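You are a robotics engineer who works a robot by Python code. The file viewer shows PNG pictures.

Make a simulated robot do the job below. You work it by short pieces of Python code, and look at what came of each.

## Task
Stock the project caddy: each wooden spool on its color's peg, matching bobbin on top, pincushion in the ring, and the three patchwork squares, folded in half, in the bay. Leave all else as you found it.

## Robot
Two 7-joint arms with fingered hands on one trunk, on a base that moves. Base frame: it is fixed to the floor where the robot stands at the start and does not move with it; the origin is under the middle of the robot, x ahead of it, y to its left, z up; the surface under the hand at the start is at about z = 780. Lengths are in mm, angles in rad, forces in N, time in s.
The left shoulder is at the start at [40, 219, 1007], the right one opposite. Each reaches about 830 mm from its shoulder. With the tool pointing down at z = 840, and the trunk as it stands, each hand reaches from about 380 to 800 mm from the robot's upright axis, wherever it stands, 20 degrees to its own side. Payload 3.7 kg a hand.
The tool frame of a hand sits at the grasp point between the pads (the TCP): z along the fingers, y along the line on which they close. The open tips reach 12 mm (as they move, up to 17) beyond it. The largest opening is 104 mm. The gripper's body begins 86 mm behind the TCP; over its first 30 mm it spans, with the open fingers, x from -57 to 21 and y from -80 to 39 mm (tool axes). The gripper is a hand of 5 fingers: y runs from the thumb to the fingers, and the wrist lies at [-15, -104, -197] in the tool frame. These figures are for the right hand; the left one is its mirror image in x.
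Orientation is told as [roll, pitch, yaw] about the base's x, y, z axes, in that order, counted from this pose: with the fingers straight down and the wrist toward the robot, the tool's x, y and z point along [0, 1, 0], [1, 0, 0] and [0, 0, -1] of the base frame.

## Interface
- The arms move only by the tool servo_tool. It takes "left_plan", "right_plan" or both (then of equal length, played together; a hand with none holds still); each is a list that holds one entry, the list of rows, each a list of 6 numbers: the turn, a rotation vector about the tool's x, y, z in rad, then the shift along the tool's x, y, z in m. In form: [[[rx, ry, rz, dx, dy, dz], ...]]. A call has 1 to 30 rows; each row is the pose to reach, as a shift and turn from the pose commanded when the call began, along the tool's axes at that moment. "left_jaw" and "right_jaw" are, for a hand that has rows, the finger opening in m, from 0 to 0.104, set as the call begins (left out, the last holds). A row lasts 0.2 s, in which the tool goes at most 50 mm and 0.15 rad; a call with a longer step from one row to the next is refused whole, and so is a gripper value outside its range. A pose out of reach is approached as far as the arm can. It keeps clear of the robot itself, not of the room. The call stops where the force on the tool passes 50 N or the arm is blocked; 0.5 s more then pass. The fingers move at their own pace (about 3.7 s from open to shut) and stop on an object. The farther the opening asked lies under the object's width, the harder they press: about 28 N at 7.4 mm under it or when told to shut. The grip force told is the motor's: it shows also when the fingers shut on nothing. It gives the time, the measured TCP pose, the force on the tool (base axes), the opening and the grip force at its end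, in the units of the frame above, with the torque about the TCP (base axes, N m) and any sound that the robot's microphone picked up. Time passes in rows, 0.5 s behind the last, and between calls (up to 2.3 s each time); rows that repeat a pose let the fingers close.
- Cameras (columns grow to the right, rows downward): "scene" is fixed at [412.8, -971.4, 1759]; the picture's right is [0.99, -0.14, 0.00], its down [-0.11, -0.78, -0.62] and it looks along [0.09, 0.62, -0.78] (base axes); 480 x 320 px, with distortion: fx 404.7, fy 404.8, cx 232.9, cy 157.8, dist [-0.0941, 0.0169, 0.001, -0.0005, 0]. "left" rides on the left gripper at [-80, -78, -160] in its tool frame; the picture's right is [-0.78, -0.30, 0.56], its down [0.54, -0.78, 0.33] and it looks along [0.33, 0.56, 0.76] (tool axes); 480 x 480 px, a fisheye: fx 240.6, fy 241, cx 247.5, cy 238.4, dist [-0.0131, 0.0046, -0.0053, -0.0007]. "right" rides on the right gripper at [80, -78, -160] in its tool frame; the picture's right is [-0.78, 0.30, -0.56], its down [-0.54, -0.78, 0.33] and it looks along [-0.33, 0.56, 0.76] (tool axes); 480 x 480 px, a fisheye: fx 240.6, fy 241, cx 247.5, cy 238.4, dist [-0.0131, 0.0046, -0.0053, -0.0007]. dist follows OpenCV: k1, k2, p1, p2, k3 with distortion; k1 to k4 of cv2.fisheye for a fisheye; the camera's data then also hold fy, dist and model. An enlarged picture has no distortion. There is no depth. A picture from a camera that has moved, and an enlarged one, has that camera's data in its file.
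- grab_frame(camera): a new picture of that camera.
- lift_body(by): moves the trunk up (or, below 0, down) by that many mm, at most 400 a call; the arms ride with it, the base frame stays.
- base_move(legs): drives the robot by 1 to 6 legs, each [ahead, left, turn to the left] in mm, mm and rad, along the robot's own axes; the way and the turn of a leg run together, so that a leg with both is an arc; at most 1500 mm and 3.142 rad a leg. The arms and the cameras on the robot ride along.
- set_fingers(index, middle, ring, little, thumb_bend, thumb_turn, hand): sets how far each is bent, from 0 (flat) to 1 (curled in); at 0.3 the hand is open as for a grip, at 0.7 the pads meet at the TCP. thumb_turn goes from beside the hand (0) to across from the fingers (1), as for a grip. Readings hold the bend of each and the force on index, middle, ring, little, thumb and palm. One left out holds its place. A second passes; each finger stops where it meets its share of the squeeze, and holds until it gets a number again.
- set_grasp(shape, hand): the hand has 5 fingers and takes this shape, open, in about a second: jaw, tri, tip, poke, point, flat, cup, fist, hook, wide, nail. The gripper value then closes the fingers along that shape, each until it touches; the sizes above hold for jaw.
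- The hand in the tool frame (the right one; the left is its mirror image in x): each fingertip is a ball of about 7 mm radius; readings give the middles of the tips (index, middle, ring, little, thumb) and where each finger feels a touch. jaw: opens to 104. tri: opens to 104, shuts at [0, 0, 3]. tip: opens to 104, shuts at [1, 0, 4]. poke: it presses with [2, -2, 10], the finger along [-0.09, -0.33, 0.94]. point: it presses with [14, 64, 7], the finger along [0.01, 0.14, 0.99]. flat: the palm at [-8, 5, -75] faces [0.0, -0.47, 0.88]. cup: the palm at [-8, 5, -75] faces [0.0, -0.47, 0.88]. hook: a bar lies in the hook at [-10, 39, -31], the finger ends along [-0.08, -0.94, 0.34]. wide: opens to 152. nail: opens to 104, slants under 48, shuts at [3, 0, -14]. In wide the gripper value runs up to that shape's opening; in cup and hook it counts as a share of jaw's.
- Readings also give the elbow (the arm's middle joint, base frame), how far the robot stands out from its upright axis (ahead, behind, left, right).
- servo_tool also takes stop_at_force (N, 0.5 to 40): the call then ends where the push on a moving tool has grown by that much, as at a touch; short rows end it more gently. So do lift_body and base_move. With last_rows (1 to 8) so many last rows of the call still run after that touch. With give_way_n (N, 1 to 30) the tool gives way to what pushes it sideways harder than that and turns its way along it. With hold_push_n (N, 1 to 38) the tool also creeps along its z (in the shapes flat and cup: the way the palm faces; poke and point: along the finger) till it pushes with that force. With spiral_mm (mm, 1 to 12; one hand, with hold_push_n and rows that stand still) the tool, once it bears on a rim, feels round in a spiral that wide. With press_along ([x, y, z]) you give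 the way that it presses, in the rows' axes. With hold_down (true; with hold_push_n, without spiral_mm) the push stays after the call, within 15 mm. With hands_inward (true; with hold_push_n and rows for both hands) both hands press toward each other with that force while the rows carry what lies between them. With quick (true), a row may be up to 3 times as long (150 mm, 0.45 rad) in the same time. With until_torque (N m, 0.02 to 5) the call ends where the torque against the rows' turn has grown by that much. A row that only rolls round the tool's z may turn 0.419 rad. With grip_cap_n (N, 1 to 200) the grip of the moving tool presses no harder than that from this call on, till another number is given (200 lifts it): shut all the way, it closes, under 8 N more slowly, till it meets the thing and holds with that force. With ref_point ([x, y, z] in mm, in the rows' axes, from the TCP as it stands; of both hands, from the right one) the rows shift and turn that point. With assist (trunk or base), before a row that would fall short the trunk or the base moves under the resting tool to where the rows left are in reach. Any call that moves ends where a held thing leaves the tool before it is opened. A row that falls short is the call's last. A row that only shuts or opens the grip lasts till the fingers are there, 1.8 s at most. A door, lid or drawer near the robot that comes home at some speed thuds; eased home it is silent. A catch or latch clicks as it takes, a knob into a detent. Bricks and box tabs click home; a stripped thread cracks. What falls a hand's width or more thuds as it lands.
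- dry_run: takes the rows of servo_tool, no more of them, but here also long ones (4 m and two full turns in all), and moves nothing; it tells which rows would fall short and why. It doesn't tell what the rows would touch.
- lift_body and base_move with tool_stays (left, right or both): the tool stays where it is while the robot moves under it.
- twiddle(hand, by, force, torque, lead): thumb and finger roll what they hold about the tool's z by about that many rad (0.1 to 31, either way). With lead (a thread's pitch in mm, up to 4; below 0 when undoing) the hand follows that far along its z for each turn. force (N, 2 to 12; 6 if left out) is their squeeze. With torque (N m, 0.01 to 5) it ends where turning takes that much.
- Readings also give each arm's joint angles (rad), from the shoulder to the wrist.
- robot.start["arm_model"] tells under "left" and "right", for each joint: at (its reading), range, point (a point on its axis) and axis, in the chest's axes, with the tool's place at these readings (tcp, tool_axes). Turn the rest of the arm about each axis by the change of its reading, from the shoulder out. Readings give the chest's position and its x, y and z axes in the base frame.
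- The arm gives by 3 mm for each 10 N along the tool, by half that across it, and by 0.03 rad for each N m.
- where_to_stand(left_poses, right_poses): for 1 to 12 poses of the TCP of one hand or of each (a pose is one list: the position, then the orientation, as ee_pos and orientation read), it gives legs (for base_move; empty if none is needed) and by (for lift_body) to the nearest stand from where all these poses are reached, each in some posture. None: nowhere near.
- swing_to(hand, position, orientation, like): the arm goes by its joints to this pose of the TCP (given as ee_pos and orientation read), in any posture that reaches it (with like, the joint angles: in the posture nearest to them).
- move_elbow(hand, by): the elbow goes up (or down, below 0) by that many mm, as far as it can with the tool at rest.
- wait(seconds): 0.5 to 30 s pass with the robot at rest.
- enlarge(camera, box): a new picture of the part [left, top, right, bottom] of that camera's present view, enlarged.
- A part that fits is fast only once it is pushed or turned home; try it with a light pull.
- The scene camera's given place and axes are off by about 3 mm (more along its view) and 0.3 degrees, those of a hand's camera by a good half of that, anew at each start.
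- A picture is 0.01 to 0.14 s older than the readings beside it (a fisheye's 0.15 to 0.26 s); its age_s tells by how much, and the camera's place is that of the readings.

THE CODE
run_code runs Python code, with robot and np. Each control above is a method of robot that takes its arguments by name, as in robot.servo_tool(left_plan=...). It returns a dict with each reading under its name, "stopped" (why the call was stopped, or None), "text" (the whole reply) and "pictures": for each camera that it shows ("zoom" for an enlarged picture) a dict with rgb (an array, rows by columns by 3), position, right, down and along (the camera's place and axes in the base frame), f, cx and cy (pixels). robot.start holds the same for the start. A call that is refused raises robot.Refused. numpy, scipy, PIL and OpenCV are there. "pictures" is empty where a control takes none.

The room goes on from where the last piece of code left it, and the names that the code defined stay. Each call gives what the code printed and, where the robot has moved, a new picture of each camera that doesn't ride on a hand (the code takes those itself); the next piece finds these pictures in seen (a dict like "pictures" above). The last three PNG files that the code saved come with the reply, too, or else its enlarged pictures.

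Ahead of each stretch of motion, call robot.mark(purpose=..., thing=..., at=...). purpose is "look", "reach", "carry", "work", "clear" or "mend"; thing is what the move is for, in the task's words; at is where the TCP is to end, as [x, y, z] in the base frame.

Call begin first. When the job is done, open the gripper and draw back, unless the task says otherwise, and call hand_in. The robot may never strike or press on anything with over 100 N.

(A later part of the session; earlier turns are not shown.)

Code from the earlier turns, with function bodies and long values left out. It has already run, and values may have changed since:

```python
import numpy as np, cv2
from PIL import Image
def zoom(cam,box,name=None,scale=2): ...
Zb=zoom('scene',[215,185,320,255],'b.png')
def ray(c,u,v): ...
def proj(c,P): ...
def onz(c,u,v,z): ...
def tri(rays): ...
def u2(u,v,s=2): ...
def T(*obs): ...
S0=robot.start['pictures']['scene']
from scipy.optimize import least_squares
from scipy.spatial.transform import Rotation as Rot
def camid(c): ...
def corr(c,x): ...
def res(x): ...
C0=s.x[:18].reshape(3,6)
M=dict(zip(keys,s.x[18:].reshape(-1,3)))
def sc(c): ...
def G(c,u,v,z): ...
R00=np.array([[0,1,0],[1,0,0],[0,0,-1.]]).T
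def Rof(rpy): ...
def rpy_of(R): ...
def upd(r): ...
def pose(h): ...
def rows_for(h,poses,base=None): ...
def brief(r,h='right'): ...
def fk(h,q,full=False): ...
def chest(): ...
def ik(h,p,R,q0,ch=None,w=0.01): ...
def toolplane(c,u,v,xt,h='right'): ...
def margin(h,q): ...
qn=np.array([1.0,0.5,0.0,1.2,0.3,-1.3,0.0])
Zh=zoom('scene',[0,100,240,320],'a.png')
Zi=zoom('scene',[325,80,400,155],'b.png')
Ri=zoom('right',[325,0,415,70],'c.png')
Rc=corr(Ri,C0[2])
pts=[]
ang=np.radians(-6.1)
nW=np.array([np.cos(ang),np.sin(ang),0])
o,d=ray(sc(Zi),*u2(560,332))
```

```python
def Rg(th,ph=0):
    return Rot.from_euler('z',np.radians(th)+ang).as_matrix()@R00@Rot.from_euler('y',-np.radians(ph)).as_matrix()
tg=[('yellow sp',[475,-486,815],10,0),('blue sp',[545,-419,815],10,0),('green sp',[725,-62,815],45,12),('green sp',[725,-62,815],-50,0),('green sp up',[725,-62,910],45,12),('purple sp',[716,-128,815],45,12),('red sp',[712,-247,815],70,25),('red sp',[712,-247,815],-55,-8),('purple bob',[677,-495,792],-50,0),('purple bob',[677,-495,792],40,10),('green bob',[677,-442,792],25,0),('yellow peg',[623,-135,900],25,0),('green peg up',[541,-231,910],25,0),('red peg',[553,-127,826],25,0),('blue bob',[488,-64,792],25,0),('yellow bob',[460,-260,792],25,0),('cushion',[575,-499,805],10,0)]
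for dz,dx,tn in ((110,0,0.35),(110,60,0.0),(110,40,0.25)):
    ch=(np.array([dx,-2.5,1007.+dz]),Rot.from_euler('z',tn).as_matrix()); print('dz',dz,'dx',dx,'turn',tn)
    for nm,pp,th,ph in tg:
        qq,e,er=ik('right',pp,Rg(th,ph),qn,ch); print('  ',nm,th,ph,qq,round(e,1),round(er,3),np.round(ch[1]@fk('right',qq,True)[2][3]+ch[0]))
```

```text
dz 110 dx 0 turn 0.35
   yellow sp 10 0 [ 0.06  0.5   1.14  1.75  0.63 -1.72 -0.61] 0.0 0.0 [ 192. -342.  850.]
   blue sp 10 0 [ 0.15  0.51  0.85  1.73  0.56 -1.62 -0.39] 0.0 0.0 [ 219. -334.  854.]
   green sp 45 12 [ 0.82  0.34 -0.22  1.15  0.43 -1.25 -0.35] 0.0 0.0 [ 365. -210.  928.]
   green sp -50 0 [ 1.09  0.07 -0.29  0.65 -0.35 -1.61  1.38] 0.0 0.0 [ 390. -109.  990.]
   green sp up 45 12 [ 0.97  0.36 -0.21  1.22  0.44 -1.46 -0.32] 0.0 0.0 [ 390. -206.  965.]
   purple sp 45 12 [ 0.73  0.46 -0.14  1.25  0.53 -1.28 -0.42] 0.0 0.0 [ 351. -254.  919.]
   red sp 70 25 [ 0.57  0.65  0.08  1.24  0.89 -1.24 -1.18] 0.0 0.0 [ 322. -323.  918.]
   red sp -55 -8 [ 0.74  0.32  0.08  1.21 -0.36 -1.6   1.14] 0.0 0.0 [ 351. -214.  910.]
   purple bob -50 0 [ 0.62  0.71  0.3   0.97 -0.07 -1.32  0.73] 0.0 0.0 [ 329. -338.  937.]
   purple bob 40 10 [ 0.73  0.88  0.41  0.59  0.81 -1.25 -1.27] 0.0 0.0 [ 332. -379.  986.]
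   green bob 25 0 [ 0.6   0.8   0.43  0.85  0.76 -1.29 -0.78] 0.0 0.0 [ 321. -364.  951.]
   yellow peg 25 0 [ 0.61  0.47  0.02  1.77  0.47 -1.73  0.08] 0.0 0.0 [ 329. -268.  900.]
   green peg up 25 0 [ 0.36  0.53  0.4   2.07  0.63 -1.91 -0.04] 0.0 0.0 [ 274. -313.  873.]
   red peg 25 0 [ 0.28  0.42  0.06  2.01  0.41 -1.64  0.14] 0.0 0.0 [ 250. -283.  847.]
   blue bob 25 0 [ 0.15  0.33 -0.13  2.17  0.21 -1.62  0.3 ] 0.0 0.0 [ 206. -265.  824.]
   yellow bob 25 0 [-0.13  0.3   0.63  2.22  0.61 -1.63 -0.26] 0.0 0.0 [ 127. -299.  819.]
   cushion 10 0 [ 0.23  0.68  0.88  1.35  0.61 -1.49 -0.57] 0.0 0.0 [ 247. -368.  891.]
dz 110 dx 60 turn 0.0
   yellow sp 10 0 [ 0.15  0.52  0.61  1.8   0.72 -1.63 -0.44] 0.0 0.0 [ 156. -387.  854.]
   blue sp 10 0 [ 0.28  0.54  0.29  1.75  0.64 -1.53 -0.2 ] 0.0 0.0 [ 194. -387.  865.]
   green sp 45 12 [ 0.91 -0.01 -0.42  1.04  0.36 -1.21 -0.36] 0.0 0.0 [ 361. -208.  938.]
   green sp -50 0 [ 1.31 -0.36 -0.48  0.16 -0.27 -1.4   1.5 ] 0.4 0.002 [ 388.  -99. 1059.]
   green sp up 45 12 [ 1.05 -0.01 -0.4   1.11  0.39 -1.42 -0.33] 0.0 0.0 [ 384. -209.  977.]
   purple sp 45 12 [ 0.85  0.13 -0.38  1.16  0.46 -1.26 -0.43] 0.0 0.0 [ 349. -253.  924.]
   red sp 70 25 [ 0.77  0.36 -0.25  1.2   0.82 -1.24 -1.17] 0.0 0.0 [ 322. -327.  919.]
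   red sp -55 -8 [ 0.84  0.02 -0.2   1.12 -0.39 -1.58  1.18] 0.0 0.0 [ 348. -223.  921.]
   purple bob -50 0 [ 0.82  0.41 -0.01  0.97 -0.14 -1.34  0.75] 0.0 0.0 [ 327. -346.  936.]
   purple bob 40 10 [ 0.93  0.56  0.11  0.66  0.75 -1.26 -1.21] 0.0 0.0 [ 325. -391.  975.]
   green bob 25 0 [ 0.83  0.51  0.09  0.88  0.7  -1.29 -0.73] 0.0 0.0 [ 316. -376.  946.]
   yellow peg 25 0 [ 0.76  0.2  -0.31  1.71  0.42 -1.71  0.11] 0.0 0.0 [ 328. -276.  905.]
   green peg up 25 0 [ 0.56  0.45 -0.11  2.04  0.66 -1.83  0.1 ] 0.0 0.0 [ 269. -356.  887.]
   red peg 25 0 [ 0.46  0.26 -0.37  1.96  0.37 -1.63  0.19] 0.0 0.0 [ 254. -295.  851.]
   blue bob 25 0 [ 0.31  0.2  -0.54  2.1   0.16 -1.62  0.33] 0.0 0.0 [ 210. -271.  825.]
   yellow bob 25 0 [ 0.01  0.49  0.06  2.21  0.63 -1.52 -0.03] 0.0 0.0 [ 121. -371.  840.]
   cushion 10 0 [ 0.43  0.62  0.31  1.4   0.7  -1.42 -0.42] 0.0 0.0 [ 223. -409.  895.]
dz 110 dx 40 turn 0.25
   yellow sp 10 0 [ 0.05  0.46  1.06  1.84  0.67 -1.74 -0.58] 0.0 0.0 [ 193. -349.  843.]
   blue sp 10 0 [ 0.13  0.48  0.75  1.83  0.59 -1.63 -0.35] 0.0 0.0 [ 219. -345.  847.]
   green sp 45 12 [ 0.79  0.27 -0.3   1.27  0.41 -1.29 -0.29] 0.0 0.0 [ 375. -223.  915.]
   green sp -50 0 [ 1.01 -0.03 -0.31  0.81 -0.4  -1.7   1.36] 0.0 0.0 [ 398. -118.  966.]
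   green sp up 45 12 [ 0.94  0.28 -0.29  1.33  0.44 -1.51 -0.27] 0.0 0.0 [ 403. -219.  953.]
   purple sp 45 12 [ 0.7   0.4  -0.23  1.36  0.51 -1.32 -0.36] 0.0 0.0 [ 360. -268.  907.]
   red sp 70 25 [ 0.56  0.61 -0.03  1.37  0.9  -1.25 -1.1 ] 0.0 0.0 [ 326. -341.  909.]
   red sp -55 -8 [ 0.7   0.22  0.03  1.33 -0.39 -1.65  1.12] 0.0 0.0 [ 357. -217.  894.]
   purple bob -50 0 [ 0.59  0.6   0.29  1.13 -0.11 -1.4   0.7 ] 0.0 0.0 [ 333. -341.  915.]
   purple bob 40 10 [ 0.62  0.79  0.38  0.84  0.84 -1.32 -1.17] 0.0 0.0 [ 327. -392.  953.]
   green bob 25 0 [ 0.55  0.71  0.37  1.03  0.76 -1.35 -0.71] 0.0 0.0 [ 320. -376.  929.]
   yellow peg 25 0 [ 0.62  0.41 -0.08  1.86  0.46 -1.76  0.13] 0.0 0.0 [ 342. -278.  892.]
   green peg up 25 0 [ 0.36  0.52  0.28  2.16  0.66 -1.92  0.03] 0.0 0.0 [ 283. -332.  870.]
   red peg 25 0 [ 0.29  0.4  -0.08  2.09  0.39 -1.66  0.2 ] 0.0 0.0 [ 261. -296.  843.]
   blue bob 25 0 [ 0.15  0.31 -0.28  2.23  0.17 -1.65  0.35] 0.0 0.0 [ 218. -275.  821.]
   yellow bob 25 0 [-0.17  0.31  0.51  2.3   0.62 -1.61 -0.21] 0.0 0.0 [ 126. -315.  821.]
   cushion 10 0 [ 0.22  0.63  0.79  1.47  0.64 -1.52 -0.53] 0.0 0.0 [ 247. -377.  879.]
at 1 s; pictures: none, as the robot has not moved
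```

```python
robot.mark(purpose='reach',thing='yellow spool',at=[475,-486,818])
r=upd(robot.lift_body(by=150)); brief(r)
r=upd(robot.base_move(legs=[[0,0,0.35]])); print(r['text'])
for nm,pp,th,ph in tg:
    qq,e,er=ik('right',pp,Rg(th,ph),np.array([0.5,0.7,0.2,1.5,0.6,-1.4,-0.2])); c=chest(); print('  ',nm,th,ph,qq,round(e,1),round(er,3),np.round(c[1]@fk('right',qq,True)[2][3]+c[0]))
R2=robot.grab_frame(camera='right')['pictures']['right']; Image.fromarray(R2['rgb']).resize((960,960),Image.BICUBIC).save('a.png')
L2=robot.grab_frame(camera='left')['pictures']['left']; Image.fromarray(L2['rgb']).resize((960,960),Image.BICUBIC).save('b.png')
```

```text
t 3.3 stopped None
right {'ee_pos': [337.4, -488.1, 1133.9], 'orientation': [0.004, -0.007, 0.004], 'contact_force': [0.0, 0.1, 0.1], 'gripper_width': 102.2, 'finger_force': 0.0, 'finger forces': [0.0, 0.1, 0.0, 0.0, 0.0, 0.0]}
t: 4.6
left_ee_pos: [470.6, 106.7, 1143.8]
left_orientation: [-0.002, 0.004, 0.342]
left_contact_force: [0.0, 0.4, -0.4]
left_ft_torque: [-0.04, -0.02, -0.01]
left_gripper_width: 103.6
left_finger_force: 0.1
left_shape: jaw
left_bend: [0.3, 0.3, 0.3, 0.3, 0.3, 0.97]
left_finger forces: [0.0, 0.0, 0.0, 0.0, 0.0, 0.0]
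left_fingertips: [[-6.0, 58.3, 2.9], [10.5, 59.0, 3.6], [28.3, 59.8, -0.3], [43.5, 57.1, -19.3], [-0.3, -59.5, 1.8]]
left_joint angles: [1.932, 0.127, -1.388, 1.559, 1.288, -1.702, 1.384]
left_elbow: [233.1, 339.8, 1272.1]
right_ee_pos: [484.2, -342.4, 1134.6]
right_orientation: [0.002, -0.005, 0.352]
right_contact_force: [0.3, 0.0, 0.1]
right_ft_torque: [0.01, 0.05, 0.01]
right_gripper_width: 102.2
right_finger_force: 0.1
right_shape: tri
right_bend: [0.31, 0.3, 0.95, 0.96, 0.3, 0.97]
right_finger forces: [0.0, 0.1, 0.0, 0.0, 0.0, 0.0]
right_fingertips: [[9.3, 58.2, 3.2], [-8.3, 59.5, 3.8], [-24.5, -6.8, -55.4], [-36.8, -7.5, -62.2], [-0.1, -59.6, 2.7]]
right_joint angles: [-0.539, 1.401, 1.328, 1.92, 1.56, -1.716, 0.183]
right_elbow: [207.9, -494.0, 1123.9]
trunk travel left (down, up): [-393.0, 78.0]
robot x, y, heading: [1.2, -1.2, 0.35]
stands out: [560.0, 350.0, 300.0, 590.0]
chest position: [2.7, -1.1, 1155.7]
chest axes: [[0.9398, 0.3417, -0.0019], [-0.3417, 0.9398, 0.0017], [0.0024, -0.0009, 1.0]]
   yellow sp 10 0 [-0.15  0.52  1.06  1.7   0.78 -1.5  -0.52] 0.0 0.0 [ 145. -365.  892.]
   blue sp 10 0 [-0.02  0.57  0.76  1.68  0.68 -1.42 -0.3 ] 0.0 0.0 [ 184. -361.  897.]
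   green sp 45 12 [ 0.77  0.31 -0.18  1.11  0.4  -1.17 -0.38] 0.0 0.0 [ 356. -204.  951.]
   green sp -50 0 [ 1.07  0.07 -0.33  0.57 -0.32 -1.52  1.44] 0.0 0.0 [ 389. -109. 1020.]
   green sp up 45 12 [ 0.89  0.35 -0.2   1.22  0.42 -1.39 -0.34] 0.0 0.0 [ 380. -206.  983.]
   purple sp 45 12 [ 0.67  0.43 -0.12  1.21  0.51 -1.2  -0.46] 0.0 0.0 [ 343. -248.  943.]
   red sp 70 25 [ 0.53  0.64  0.06  1.19  0.92 -1.15 -1.23] 0.0 0.0 [ 315. -321.  947.]
   red sp -55 -8 [ 0.69  0.34  0.04  1.16 -0.32 -1.52  1.21] 0.0 0.0 [ 343. -221.  938.]
   purple bob -50 0 [ 0.58  0.72  0.23  0.9  -0.02 -1.23  0.8 ] 0.0 0.0 [ 323. -342.  970.]
   purple bob 40 10 [ 0.74  0.88  0.35  0.45  0.89 -1.14 -1.36] 0.0 0.0 [ 337. -376. 1025.]
   green bob 25 0 [ 0.57  0.81  0.35  0.77  0.85 -1.18 -0.81] 0.0 0.0 [ 317. -366.  986.]
   yellow peg 25 0 [ 0.52  0.48  0.02  1.76  0.47 -1.62  0.09] 0.0 0.0 [ 312. -275.  923.]
   green peg up 25 0 [ 0.19  0.61  0.37  2.06  0.69 -1.72  0.02] 0.0 0.0 [ 241. -344.  908.]
   red peg 25 0 [ 0.2   0.41  0.05  1.97  0.38 -1.52  0.13] 0.0 0.0 [ 230. -286.  876.]
   blue bob 25 0 [ 0.06  0.27 -0.11  2.11  0.16 -1.5   0.25] 0.0 0.0 [ 179. -257.  852.]
   yellow bob 25 0 [-0.27  0.36  0.55  2.16  0.64 -1.42 -0.2 ] 0.0 0.0 [  99. -328.  870.]
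   cushion 10 0 [ 0.07  0.73  0.77  1.3   0.77 -1.31 -0.51] 0.0 0.0 [ 219. -390.  932.]
at 5 s; pictures: scene, a.png, b.png
```

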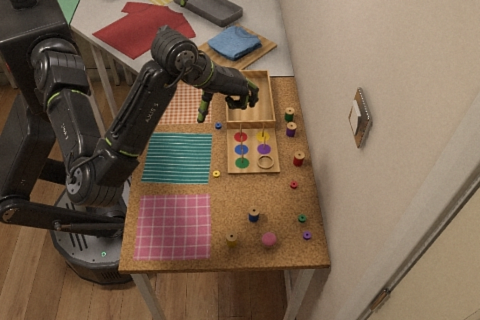

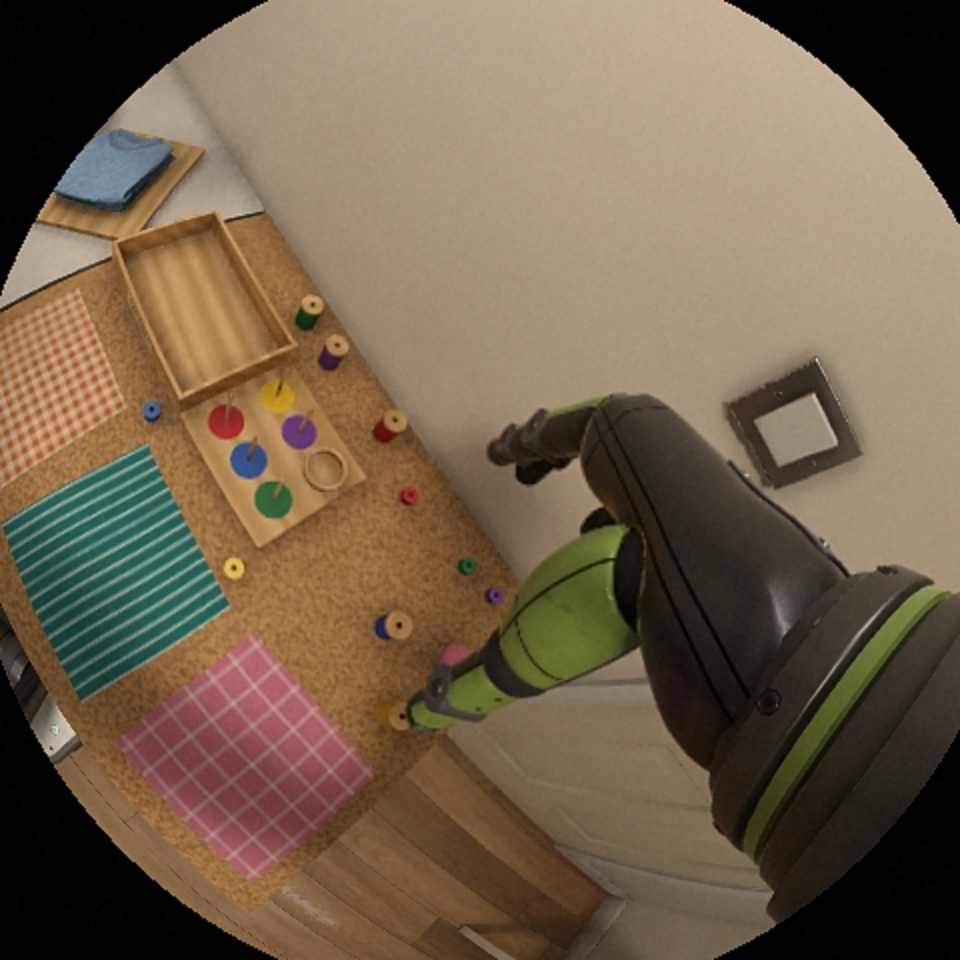

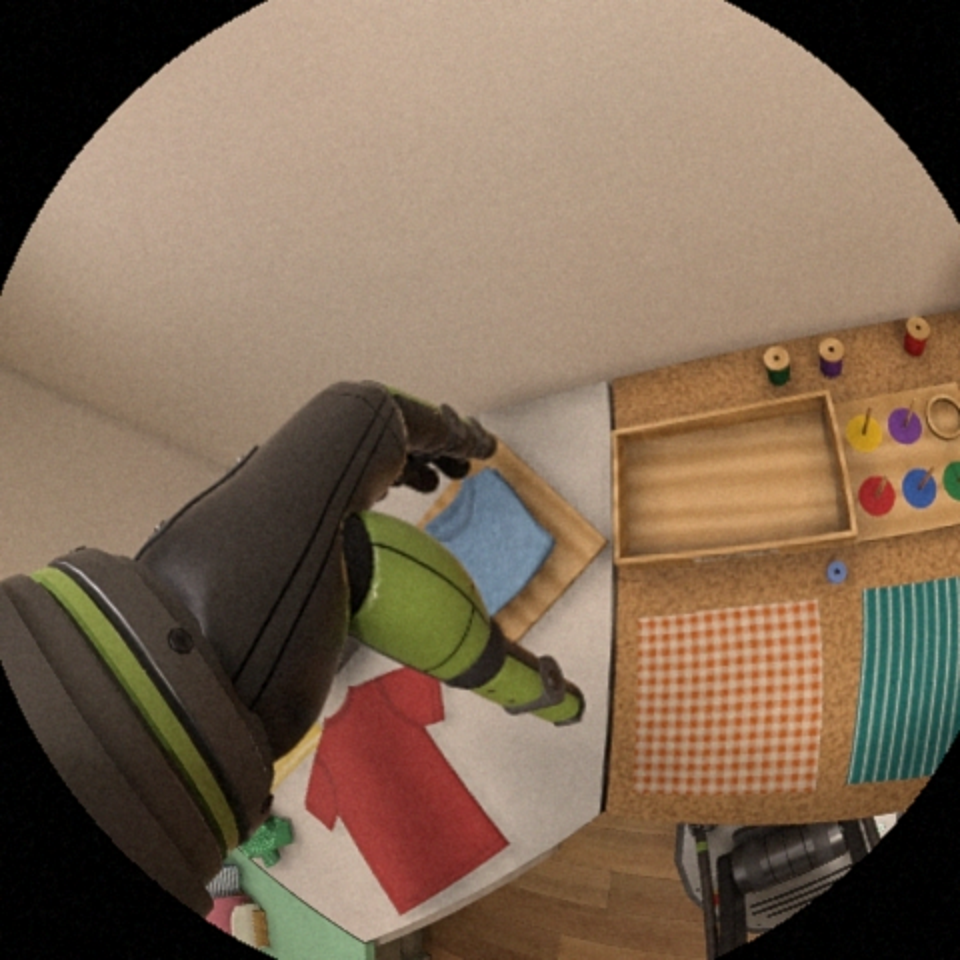

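```python
from scipy.ndimage import map_coordinates, gaussian_filter
def projN(c,P):
    q=np.asarray(P,float)-c['position']; x=q@c['right']; y=q@c['down']; z=q@c['along']
    return np.stack([c['cx']+c['f']*x/z,c['cy']+c['f']*y/z],-1)
FULL={'scene':S0}
def frame(cam):
    c=robot.grab_frame(camera=cam)['pictures'][cam]; FULL[cam]=c; return c
def look(cam,P,half=40,fresh=False,name=None):
    c=frame(cam) if (fresh or cam not in FULL) else FULL[cam]
    u,v=proj(c,P); hw=half; hh=half if cam!='scene' else half*2/3
    W,H=(480,320) if cam=='scene' else (480,480)
    u=np.clip(u,hw,W-hw); v=np.clip(v,hh,H-hh)
    return zoom(cam,[round(u-hw),round(v-hh),round(u+hw),round(v+hh)],name)
def samp(c,P,blur=0.7):
    im=c['rgb'].astype(float); uv=projN(c,P)
    return np.stack([map_coordinates(gaussian_filter(im[...,k],blur),[uv[...,1],uv[...,0]],order=1,mode='nearest') for k in range(3)],-1)
def circ(c,P,r,search=8,band=1.2,dark_in=False,arc=None):
    P=np.array(P,float); th=np.linspace(0,2*np.pi,72,endpoint=False)
    if arc is not None: th=np.linspace(arc[0],arc[1],48)
    U=np.stack([np.cos(th),np.sin(th),0*th],-1)
    s=0.25; n=int((search+r+4)/s); g=np.arange(-n,n+1)*s
    X,Y=np.meshgrid(g,g,indexing='ij'); I=samp(c,P+np.stack([X,Y,0*X],-1))
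    def at(xy): return np.stack([map_coordinates(I[...,k],[xy[...,0]/s+n,xy[...,1]/s+n],order=1,mode='nearest') for k in range(3)],-1)
    def edge(cxy,rr,dl):
        a=at(cxy[...,None,:]+U[:,:2]*(rr-dl)); b=at(cxy[...,None,:]+U[:,:2]*(rr+dl))
        return (b-a).sum(-1) if dark_in else np.linalg.norm(b-a,axis=-1)
    gg=np.arange(-search,search+.01,0.5); C=np.stack(np.meshgrid(gg,gg,indexing='ij'),-1)
    sc_=np.clip(edge(C,r,0.8),0,None); sc_=np.sqrt(sc_).mean(-1); c0=C[np.unravel_index(sc_.argmax(),sc_.shape)]
    rs=np.arange(r-band,r+band+.01,0.05); E=np.array([edge(c0,rr,0.3) for rr in rs]); k=E.argmax(0); w=E.max(0)
    pts=c0+U[:,:2]*rs[k][:,None]; ok=(w>0.3*np.median(w))&(k>0)&(k<len(rs)-1)
    f=least_squares(lambda x:np.linalg.norm(pts[ok]-x[:2],axis=1)-x[2],[*c0,r],loss='cauchy',f_scale=0.15)
    return P+np.r_[f.x[:2],0],f.x[2],float(np.median(np.abs(f.fun)))
def draw(c,items,name,scale=2):
    im=cv2.resize(np.ascontiguousarray(c['rgb']),None,fx=scale,fy=scale,interpolation=cv2.INTER_CUBIC)
    th=np.linspace(0,2*np.pi,25)[:-1]
    for P,r,col in items:
        pts=np.array(P)+r*np.stack([np.cos(th),np.sin(th),0*th],-1)
        for u,v in (projN(c,pts)+0.5)*scale-0.5:
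            if abs(u)<5000 and abs(v)<5000: cv2.circle(im,(int(round(u)),int(round(v))),1,col,-1)
    if name: Image.fromarray(im).save(name)
    return im
COL=['red','blue','green','yellow','purple']
# hand-camera record of the pegs from this pose
def pegs_seen(half=60,name=None):
    z=look('right',M['pegbase blue']+[35,0,0],half); out={}
    for k in COL:
        try: out[k]=circ(z,M['pegbase '+k],21,search=8,band=2)
        except Exception as e: print(k,e)
    if name: draw(z,[(v[0],v[1],(0,255,255)) for v in out.values()],name)
    return out
frame('right'); print(pegs_seen(60,'c.png'))
RP=Rg(25); P=M['sp yellow']
qq,e,er=ik('right',[P[0],P[1],890],RP,np.array([0.3,0.7,0.5,1.6,0.7,-1.5,-0.4])); print(qq,e)
r=upd(robot.swing_to(hand='right',position=[float(P[0]),float(P[1]),890.],orientation=list(map(float,rpy_of(RP))),like=list(map(float,qq)))); brief(r); print(r['right_joint angles'],r['right_elbow'])
z=look('right',P,45,fresh=True); a=circ(z,P,14.85); b=circ(z,a[0],3.7,search=2,dark_in=True); print(P,a,b)
draw(z,[(a[0],a[1],(0,255,255)),(b[0],b[1],(0,255,255))],'a.png')
Image.fromarray(FULL['right']['rgb']).resize((960,960),Image.BICUBIC).save('b.png')
```

```text
{'red': (array([ 554.37, -118.5 ,  792.49]), np.float64(21.534416657220074), 0.08646188231672092), 'blue': (array([ 549.6 , -170.48,  792.49]), np.float64(21.51978346249614), 0.0677666414710032), 'green': (array([ 544.81, -222.39,  792.47]), np.float64(21.493349690878222), 0.06619283365004591), 'yellow': (array([ 624.46, -124.69,  792.5 ]), np.float64(21.592807795969318), 0.10127892316388376), 'purple': (array([ 619.56, -176.78,  792.5 ]), np.float64(21.540126244110148), 0.11378770044541042)}
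[-0.04  0.68  1.12  1.67  0.92 -1.78 -0.7 ] 0.003616048577767657
t 7.2 stopped None
right {'ee_pos': [475.2, -485.9, 890.4], 'orientation': [-0.002, -0.004, 0.33], 'contact_force': [0.2, 0.0, 0.0], 'gripper_width': 102.2, 'finger_force': 0.0, 'finger forces': [0.0, 0.1, 0.0, 0.0, 0.0, 0.0]}
[-0.054, 0.681, 1.119, 1.684, 0.935, -1.777, -0.681] [181.9, -394.1, 920.0]
[ 474.97 -485.68  822.63] (array([ 475.39, -487.45,  822.63]), np.float64(15.219815057711836), 0.033305686363873654) (array([ 475.39, -487.45,  822.63]), np.float64(3.8022181344948542), 0.047057545245162924)
at 7 s; pictures: scene, c.png, a.png, b.png
```

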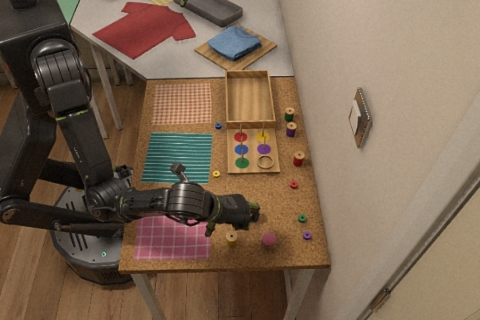

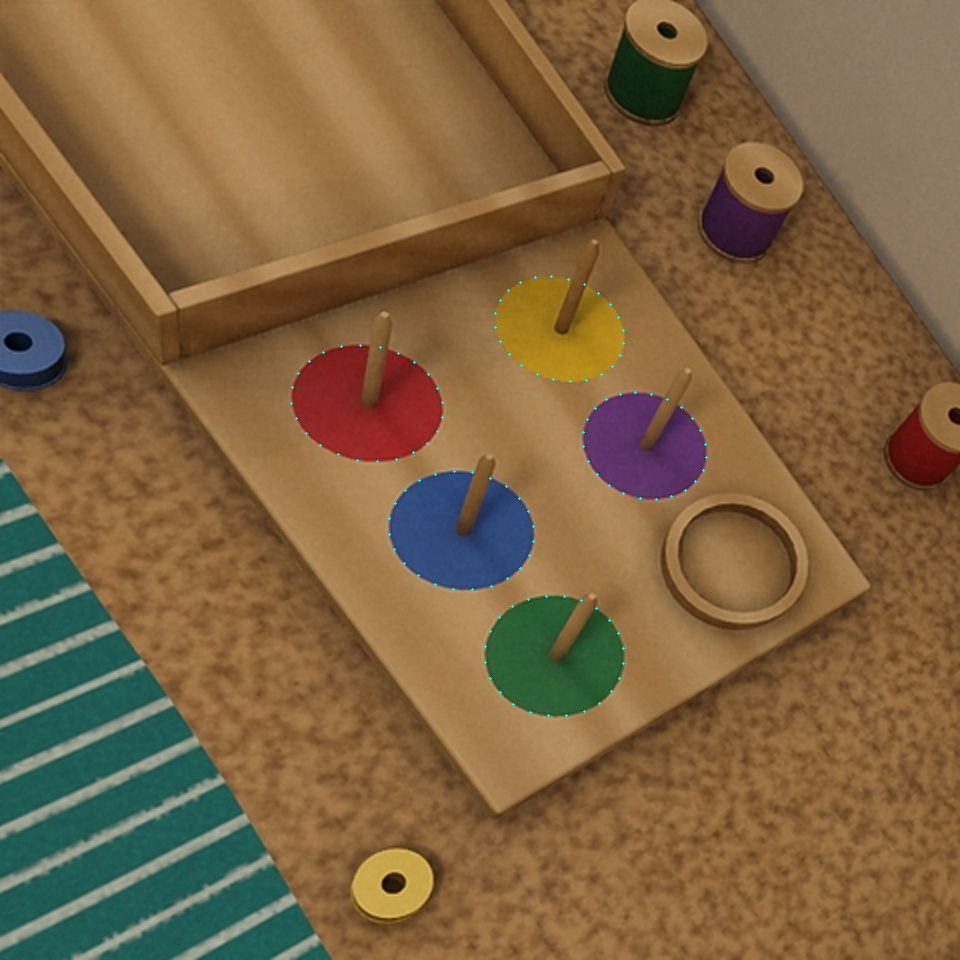

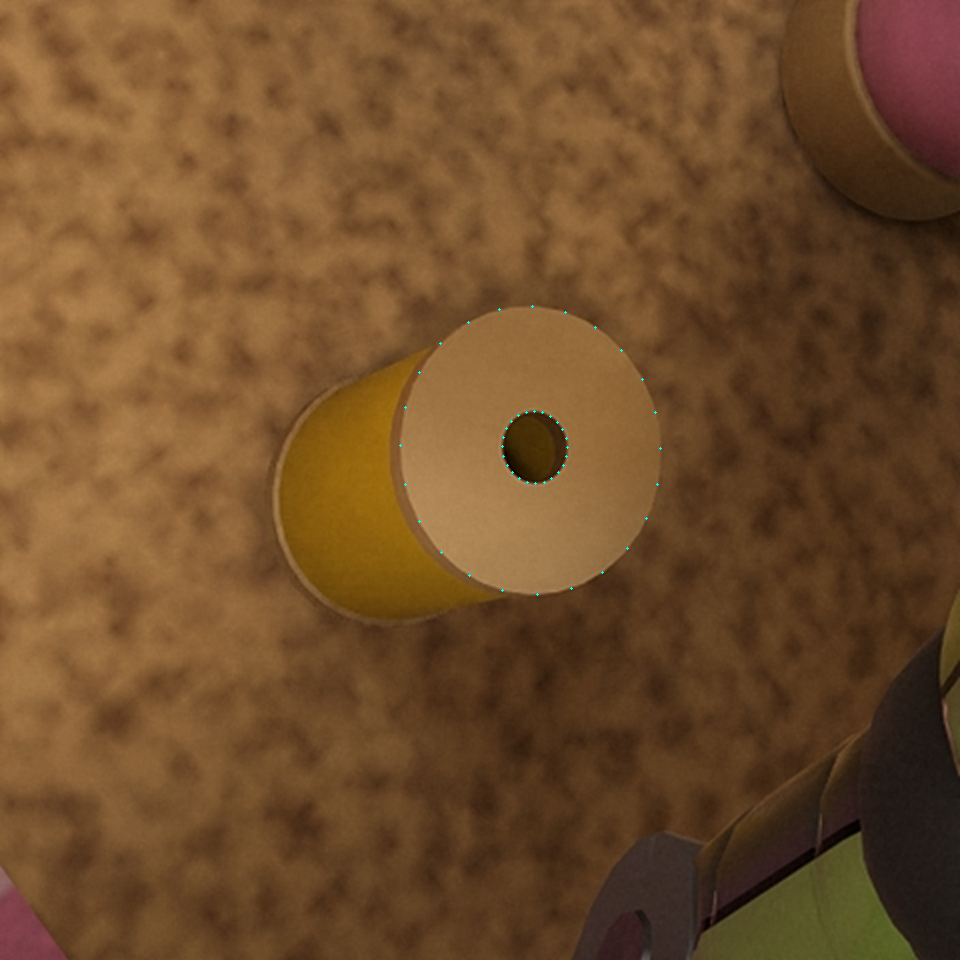

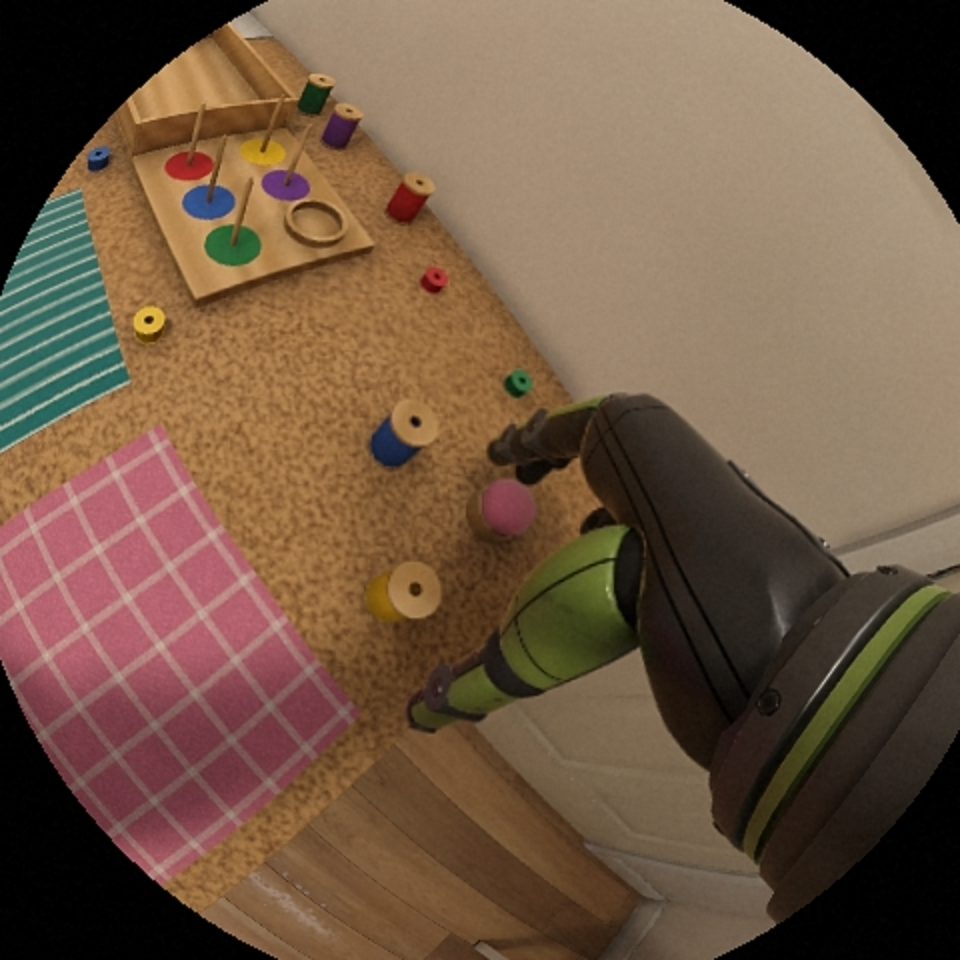

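```python
from scipy.spatial.transform import Slerp
zs=look('scene',M['sp blue'],36,fresh=True); print('scene radius',circ(sc(zs),M['sp blue'],15),circ(sc(zs),M['sp blue'],3.75,search=2,dark_in=True))
zs=look('scene',M['bob green'],36); print('scene radius',circ(sc(zs),M['bob green'],10.7,search=3),circ(sc(zs),M['bob green'],3.2,search=2,dark_in=True))
def locate(c,P,r,search=8,**kw):
    P=np.array(P,float)
    for i in range(3):
        Q,rr,e=circ(c,P,r,search=search if i==0 else 1.5,**kw)
        P=c['position']+(Q-c['position'])*r/rr
    return P,e
def path(h,wps,vmax=42,wmax=0.13,acc=16,vend=0,nmin=1,blend=30):
    """wps: list of (p,R); smooth rows from the present pose, corners rounded"""
    p0,R0=pose(h); Ps=[p0]+[np.array(w[0],float) for w in wps]; Rs=[R0]+[w[1] for w in wps]
    seg=[max(np.linalg.norm(Ps[i+1]-Ps[i]),Rot.from_matrix(Rs[i].T@Rs[i+1]).magnitude()*vmax/wmax,1e-3) for i in range(len(wps))]
    S=np.r_[0,np.cumsum(seg)]; L=S[-1]; Ps=np.array(Ps); sl=Slerp(S,Rot.from_matrix(Rs))
    ss=np.linspace(0,L,2001); v=np.minimum(vmax,np.minimum(np.sqrt(2*acc*ss+(acc/2)**2),np.sqrt(2*acc*(L-ss)+(acc/2)**2+vend**2)))
    t=np.r_[0,np.cumsum(np.diff(ss)/v[1:])]; n=max(nmin,int(np.ceil(t[-1]))); sk=np.interp(np.arange(1,n+1)*t[-1]/n,t,ss)
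    out=[]
    for s_ in sk:
        b=min(blend,s_,L-s_); w=np.clip(s_+np.linspace(-b,b,15),0,L)
        out.append((np.stack([np.interp(w,S,Ps[:,k]) for k in range(3)],-1).mean(0),sl(w).mean().as_matrix()))
    return out
def run(h,poses,jaw=None,**kw):
    a={h+'_plan':[rows_for(h,poses)]}
    if jaw is not None: a[h+'_jaw']=jaw/1000
    r=upd(robot.servo_tool(**a,**kw)); brief(r,h)
    for line in r['text'].split('\n'):
        if any(w in line for w in('sound','heard','short','thud','click','spiral','touch')): print('   >',line)
    return r
Q,e=locate(z,P,15.0); print(Q,e)
g=Q+[0,0,-8]
r=run('right',path('right',[(g,RP)],vmax=14,acc=6,nmin=8),jaw=44)
z=look('right',Q,60,fresh=True); 
try:
    Q2,e=locate(z,Q,15.0,search=3); print(Q2,e); p,R=pose('right'); print('in tool',R.T@(Q2-p))
except Exception as ex: print(ex); Q2=Q
draw(z,[(Q2,15,(0,255,255))],'a.png'); print(r['right_fingertips'])
Zk=look('scene',Q+[10,0,30],50,fresh=True,name='b.png')
```

```text
scene radius (array([ 548.02, -413.7 ,  822.62]), np.float64(14.835384393526862), 0.33372736702039774) (array([ 546.15, -416.39,  822.62]), np.float64(3.620642692568137), 0.319305855491439)
scene radius (array([ 676.83, -441.5 ,  791.89]), np.float64(10.570483034161771), 0.046994299996111266) (array([ 676.84, -441.44,  791.89]), np.float64(3.172106770221186), 0.036904341502717486)
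[ 473.9  -486.69  826.02] 0.03737453927792522
t 9.1 stopped None
right {'ee_pos': [473.3, -486.3, 818.3], 'orientation': [0.002, 0.0, 0.329], 'contact_force': [0.0, 0.0, 0.2], 'gripper_width': 43.7, 'finger_force': 0.2, 'finger forces': [0.1, 0.0, 0.0, 0.1, 0.0, 0.0]}
[ 474.93 -486.03  822.37] 0.053531346875804076
in tool [-0.27  1.63 -4.07]
[[9.3, 28.6, 4.5], [-8.2, 28.7, 4.0], [-24.5, -6.8, -55.4], [-36.0, -7.7, -62.1], [-0.2, -30.5, 2.8]]
at 9 s; pictures: scene, a.png, b.png
```

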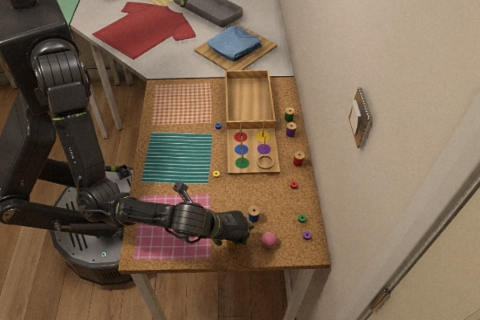

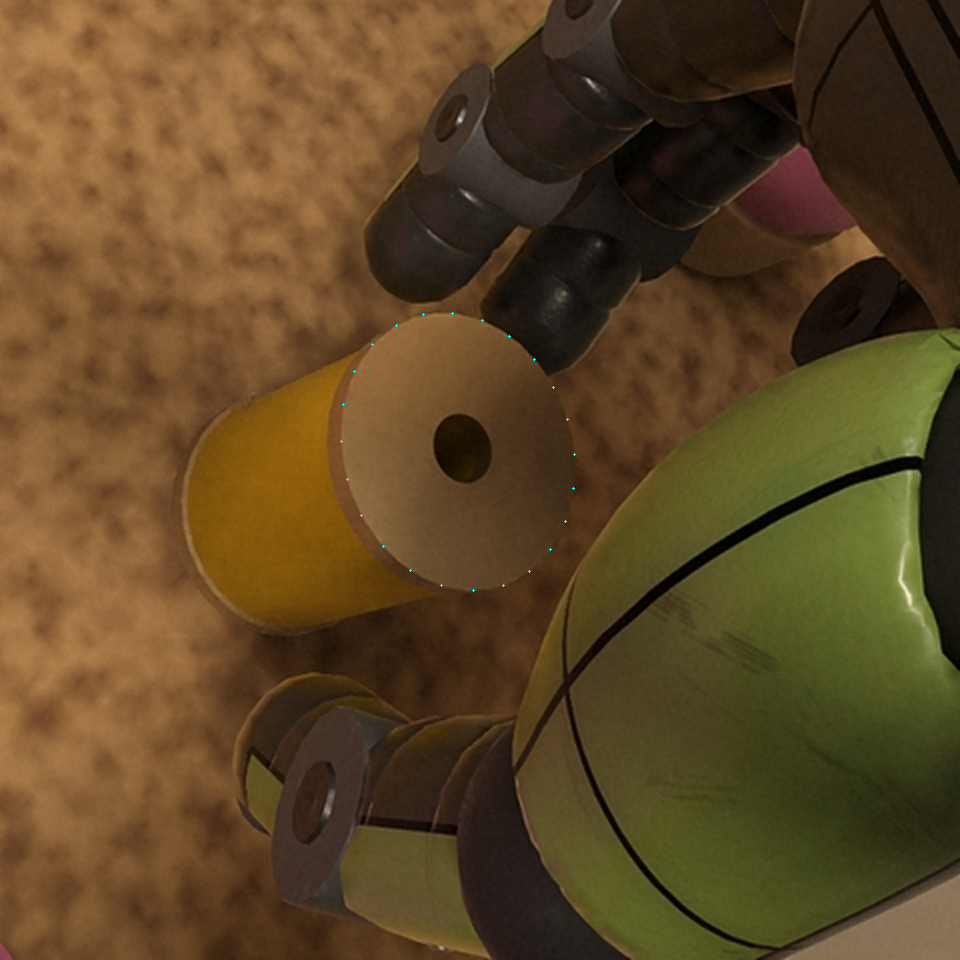

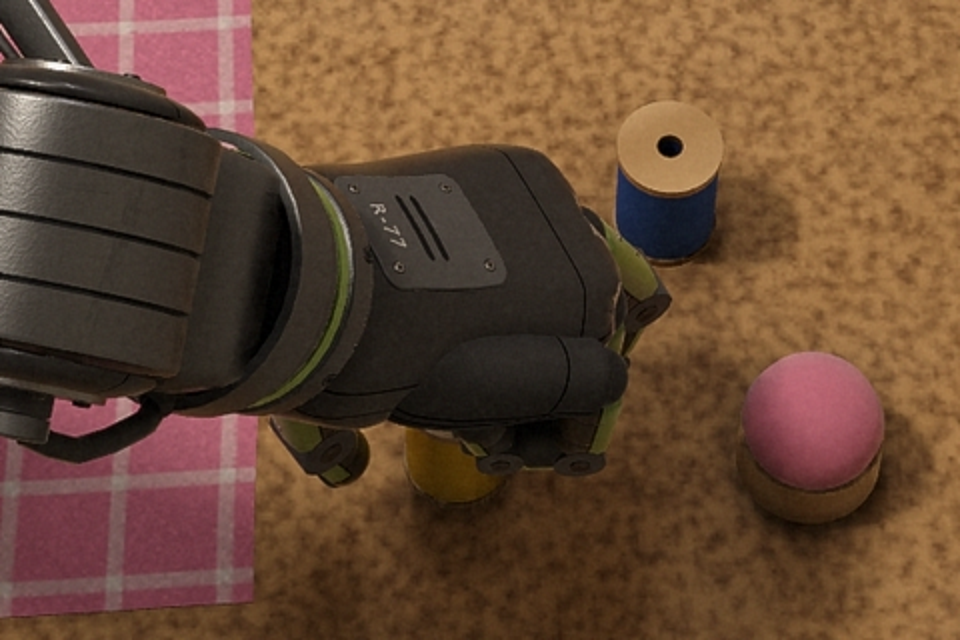

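```python
print('scene',circ(sc(Zk),M['sp blue'],14.9,search=3),circ(sc(Zk),M['sp blue'],3.7,search=3,dark_in=True))
print('scene',circ(sc(Zb),M['sp blue'],14.9,search=3),circ(sc(Zb),M['sp yellow'],14.9,search=3))
for half in (35,45,60,90):
    z=look('right',Q2,half); print(half,z['f'],z['cx'],z['cy'],z['position'],z['along'],circ(z,Q2,15,search=2),circ(z,Q2,3.75,search=2,dark_in=True)[1])
z=look('right',M['sp blue'],45); print(circ(z,M['sp blue'],15),circ(z,M['sp blue'],3.75,dark_in=True))
print(pegs_seen(70,'a.png'))
z=look('right',Q2+[15,5,25],80,name='b.png'); Rf=z
print(toolplane(sc(Zk),648,313,-18),toolplane(sc(Zk),580,464,-47))
```

```text
scene (array([ 544.81, -418.66,  822.62]), np.float64(15.09458110349675), 0.09442795277204397) (array([ 544.84, -418.7 ,  822.62]), np.float64(3.5779244577290794), 0.0639880798060386)
scene (array([ 544.81, -418.65,  822.62]), np.float64(15.106937875270596), 0.09633965717846138) (array([ 474.86, -485.77,  822.63]), np.float64(15.08048196657666), 0.0773527038688524)
35 1575.2 250.2 -43.3 [ 374.2 -436.8  978.7] [ 0.63 -0.13 -0.76] (array([ 474.93, -486.15,  822.37]), np.float64(15.02483798943248), 0.05666085945055244) 3.7404070560339946
45 1210.2 248.1 17.4 [ 374.2 -436.8  978.7] [ 0.63 -0.13 -0.76] (array([ 474.95, -486.1 ,  822.37]), np.float64(15.010283005115314), 0.055762266353404755) 3.732503812969363
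60 880.9 246.1 71.1 [ 374.2 -436.8  978.7] [ 0.63 -0.13 -0.76] (array([ 474.92, -486.05,  822.37]), np.float64(15.006226936140909), 0.04641966377445428) 3.731801802043739
90 540.9 244.3 122.5 [ 374.2 -436.8  978.7] [ 0.63 -0.13 -0.76] (array([ 474.93, -486.02,  822.37]), np.float64(14.994711289960035), 0.049065100902184966) 3.713673321435334
(array([ 544.96, -419.55,  822.62]), np.float64(15.016507482802378), 0.046954401669191626) (array([ 544.97, -419.53,  822.62]), np.float64(3.7234868614496093), 0.02611105571207739)
{'red': (array([ 554.52, -128.75,  792.49]), np.float64(21.582723094386775), 0.16874968637362997), 'blue': (array([ 548.6 , -180.56,  792.49]), np.float64(21.528470285874075), 0.14468620775101826), 'green': (array([ 542.84, -232.42,  792.47]), np.float64(21.541401759813855), 0.12795506983142602), 'yellow': (array([ 624.98, -135.61,  792.5 ]), np.float64(21.654769334207515), 0.292388026144895), 'purple': (array([ 618.69, -187.79,  792.5 ]), np.float64(21.522992190678206), 0.32036209839935736)}
[-18.    49.4  -36.21] [-47.    13.86 -32.44]
at 9 s; pictures: a.png, b.png
```

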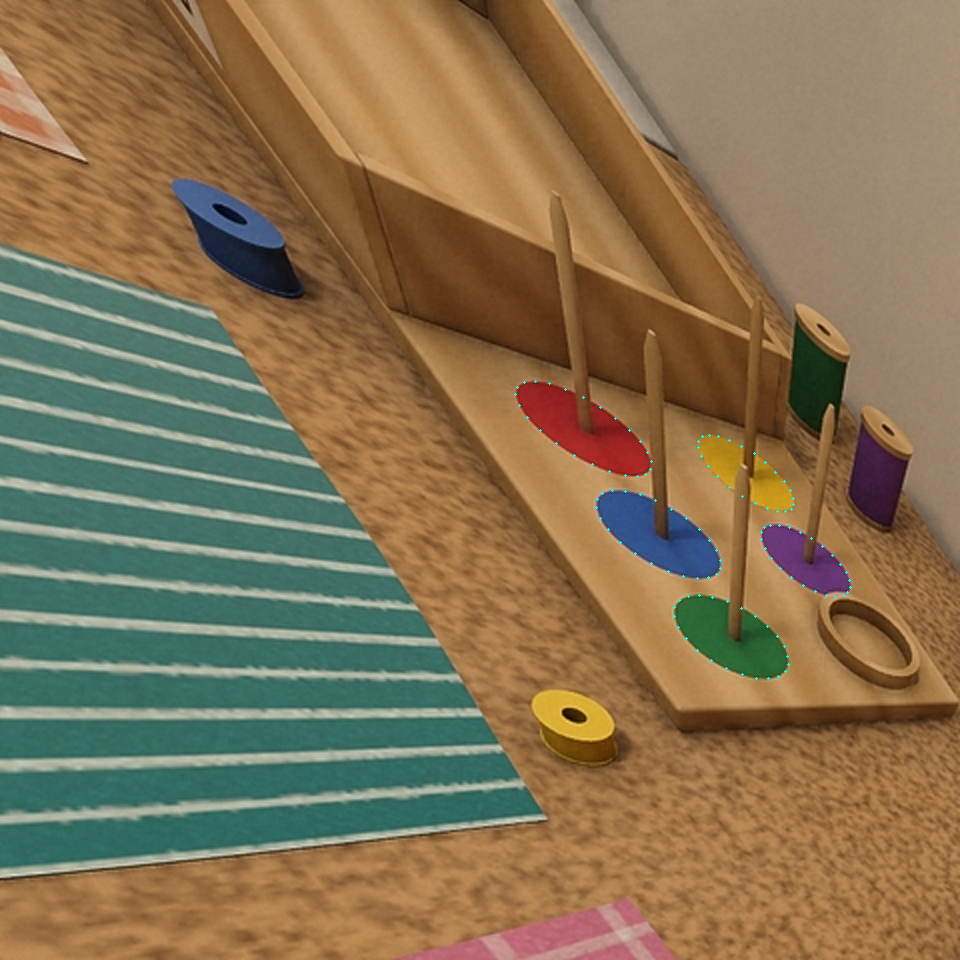

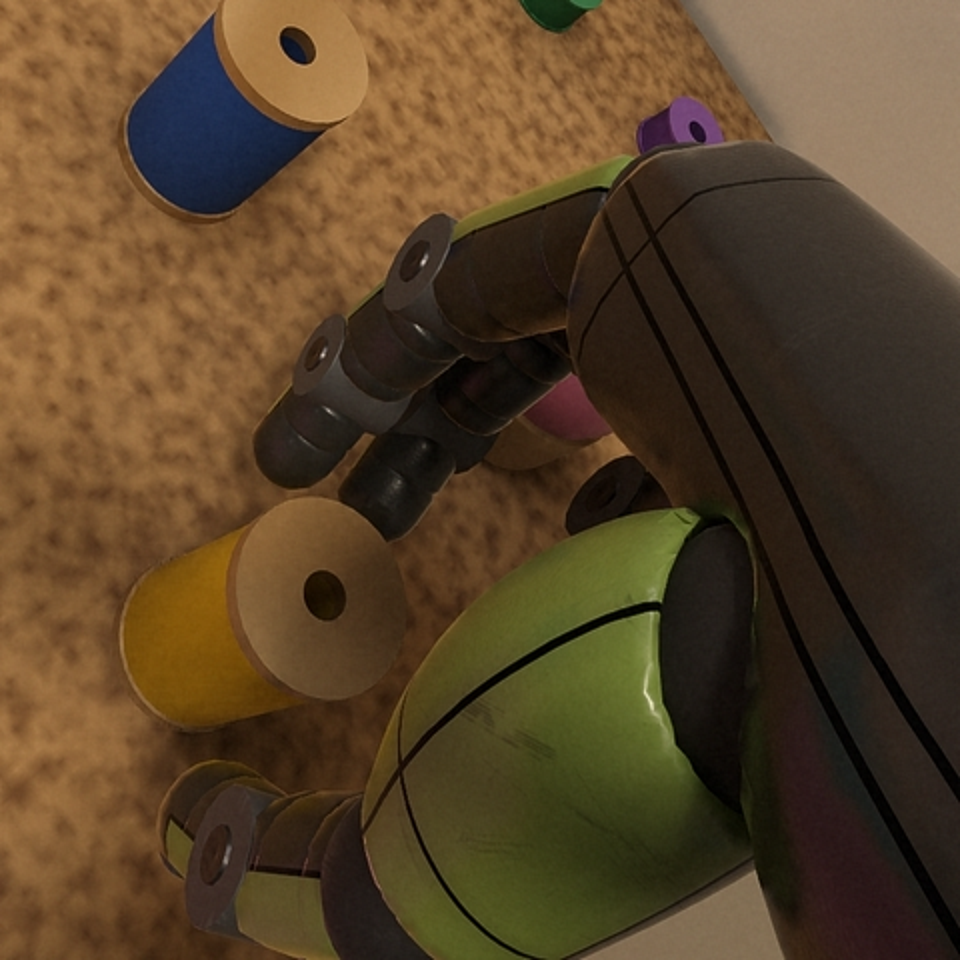

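```python
g=Q2+[0,0,-7]
r=run('right',[(g,RP)]*5,jaw=0,grip_cap_n=8); print(r['right_fingertips'])
z=look('right',Q2,60,fresh=True)
Q3,e=locate(z,Q2,15.0,search=3); p,R=pose('right'); print(Q3,e,'in tool',R.T@(Q3-p), circ(z,Q3,3.73,search=2,dark_in=True))
draw(z,[(Q3,15,(0,255,255)),(Q3-[0,0,42],15,(0,255,0))],'a.png')
```

```text
t 10.6 stopped None
right {'ee_pos': [474.8, -486.2, 814.6], 'orientation': [0.002, 0.0, 0.329], 'contact_force': [0.1, 0.1, 0.2], 'gripper_width': 23.8, 'finger_force': 8.4, 'finger forces': [3.2, 3.3, 0.0, 0.0, 6.3, 0.0]}
   > right_touch: [[6.9, 10.7, 4.6], [-7.2, 13.2, 3.9], -, -, [-0.6, -15.8, 2.9]]
[[8.9, 16.1, 3.7], [-8.1, 17.6, 4.2], [-24.5, -6.2, -58.4], [-35.3, -7.4, -63.8], [0.8, -20.0, 1.7]]
[ 470.79 -488.66  825.33] 0.06990283528173791 in tool [ -1.01  -4.59 -10.73] (array([ 470.76, -488.68,  825.33]), np.float64(3.7254746459676906), 0.026298722092875426)
at 11 s; pictures: scene, a.png
```

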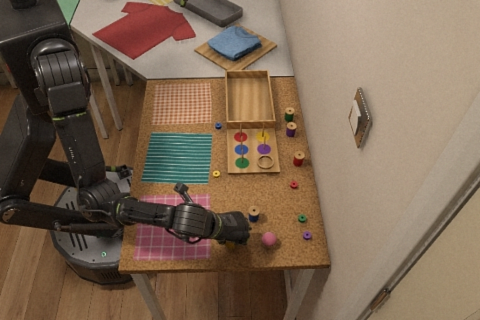

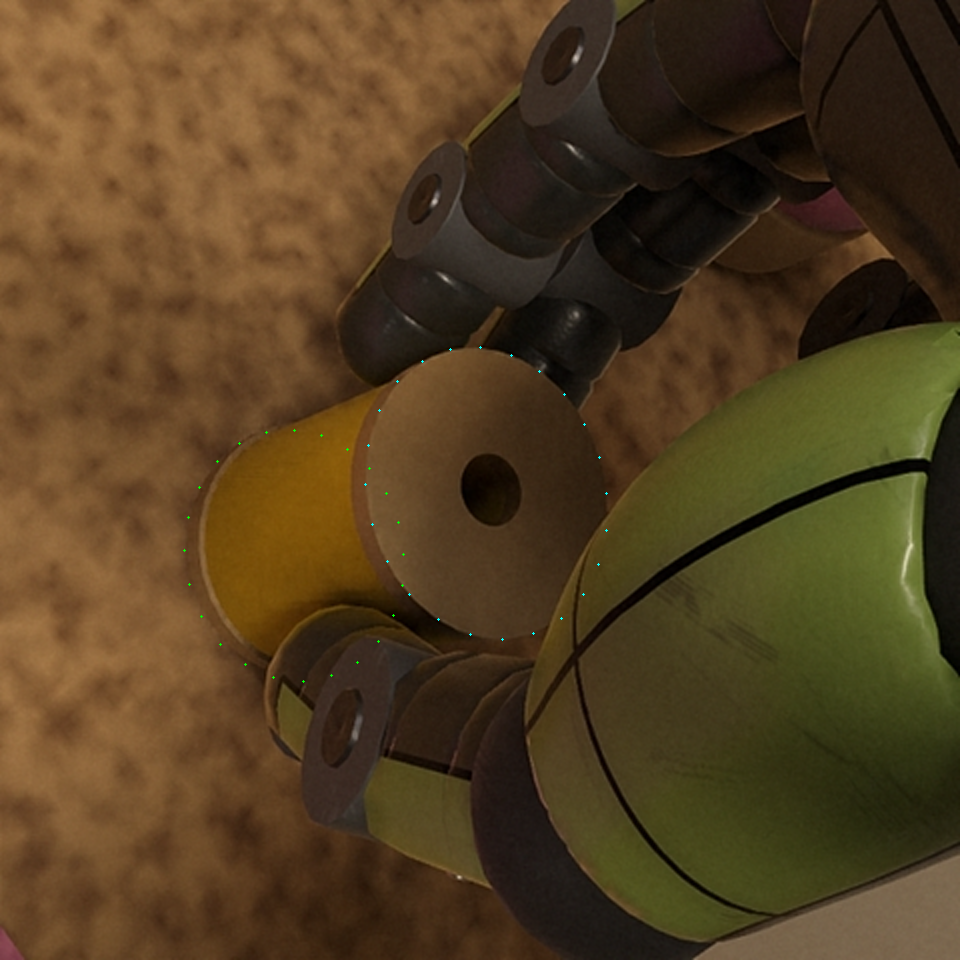

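```python
zb_=look('right',M['sp blue']-[0,0,20],36)
Pb,e=locate(zb_,M['sp blue'],15.0); print(Pb,e,circ(zb_,Pb,3.73,search=1,dark_in=True))
v=zb_['position']-Pb; a0=np.arctan2(v[1],v[0])
ims=[]
for rr in (15,14.3):
    A,H=np.meshgrid(a0+np.linspace(-1.9,1.9,480),np.arange(-5,55,0.0625))
    I=samp(zb_,Pb+np.stack([rr*np.cos(A),rr*np.sin(A),-H],-1),0.3).clip(0,255).astype(np.uint8).copy()
    for h_ in range(0,55,5):
        y=int((h_+5)*16); cv2.line(I,(230,y),(250,y),(0,255,255),1); cv2.putText(I,str(h_),(255,y+4),0,0.45,(0,255,255),1)
    ims.append(I)
Image.fromarray(np.hstack(ims)).save('a.png')
draw(zb_,[(Pb,15,(0,255,255)),(Pb-[0,0,42],15,(0,255,0))],'b.png')
```

```text
[ 544.82 -419.91  825.07] 0.046951229996200716 (array([ 544.84, -419.92,  825.07]), np.float64(3.742806558274822), 0.02474253227318468)
at 11 s; pictures: a.png, b.png
```

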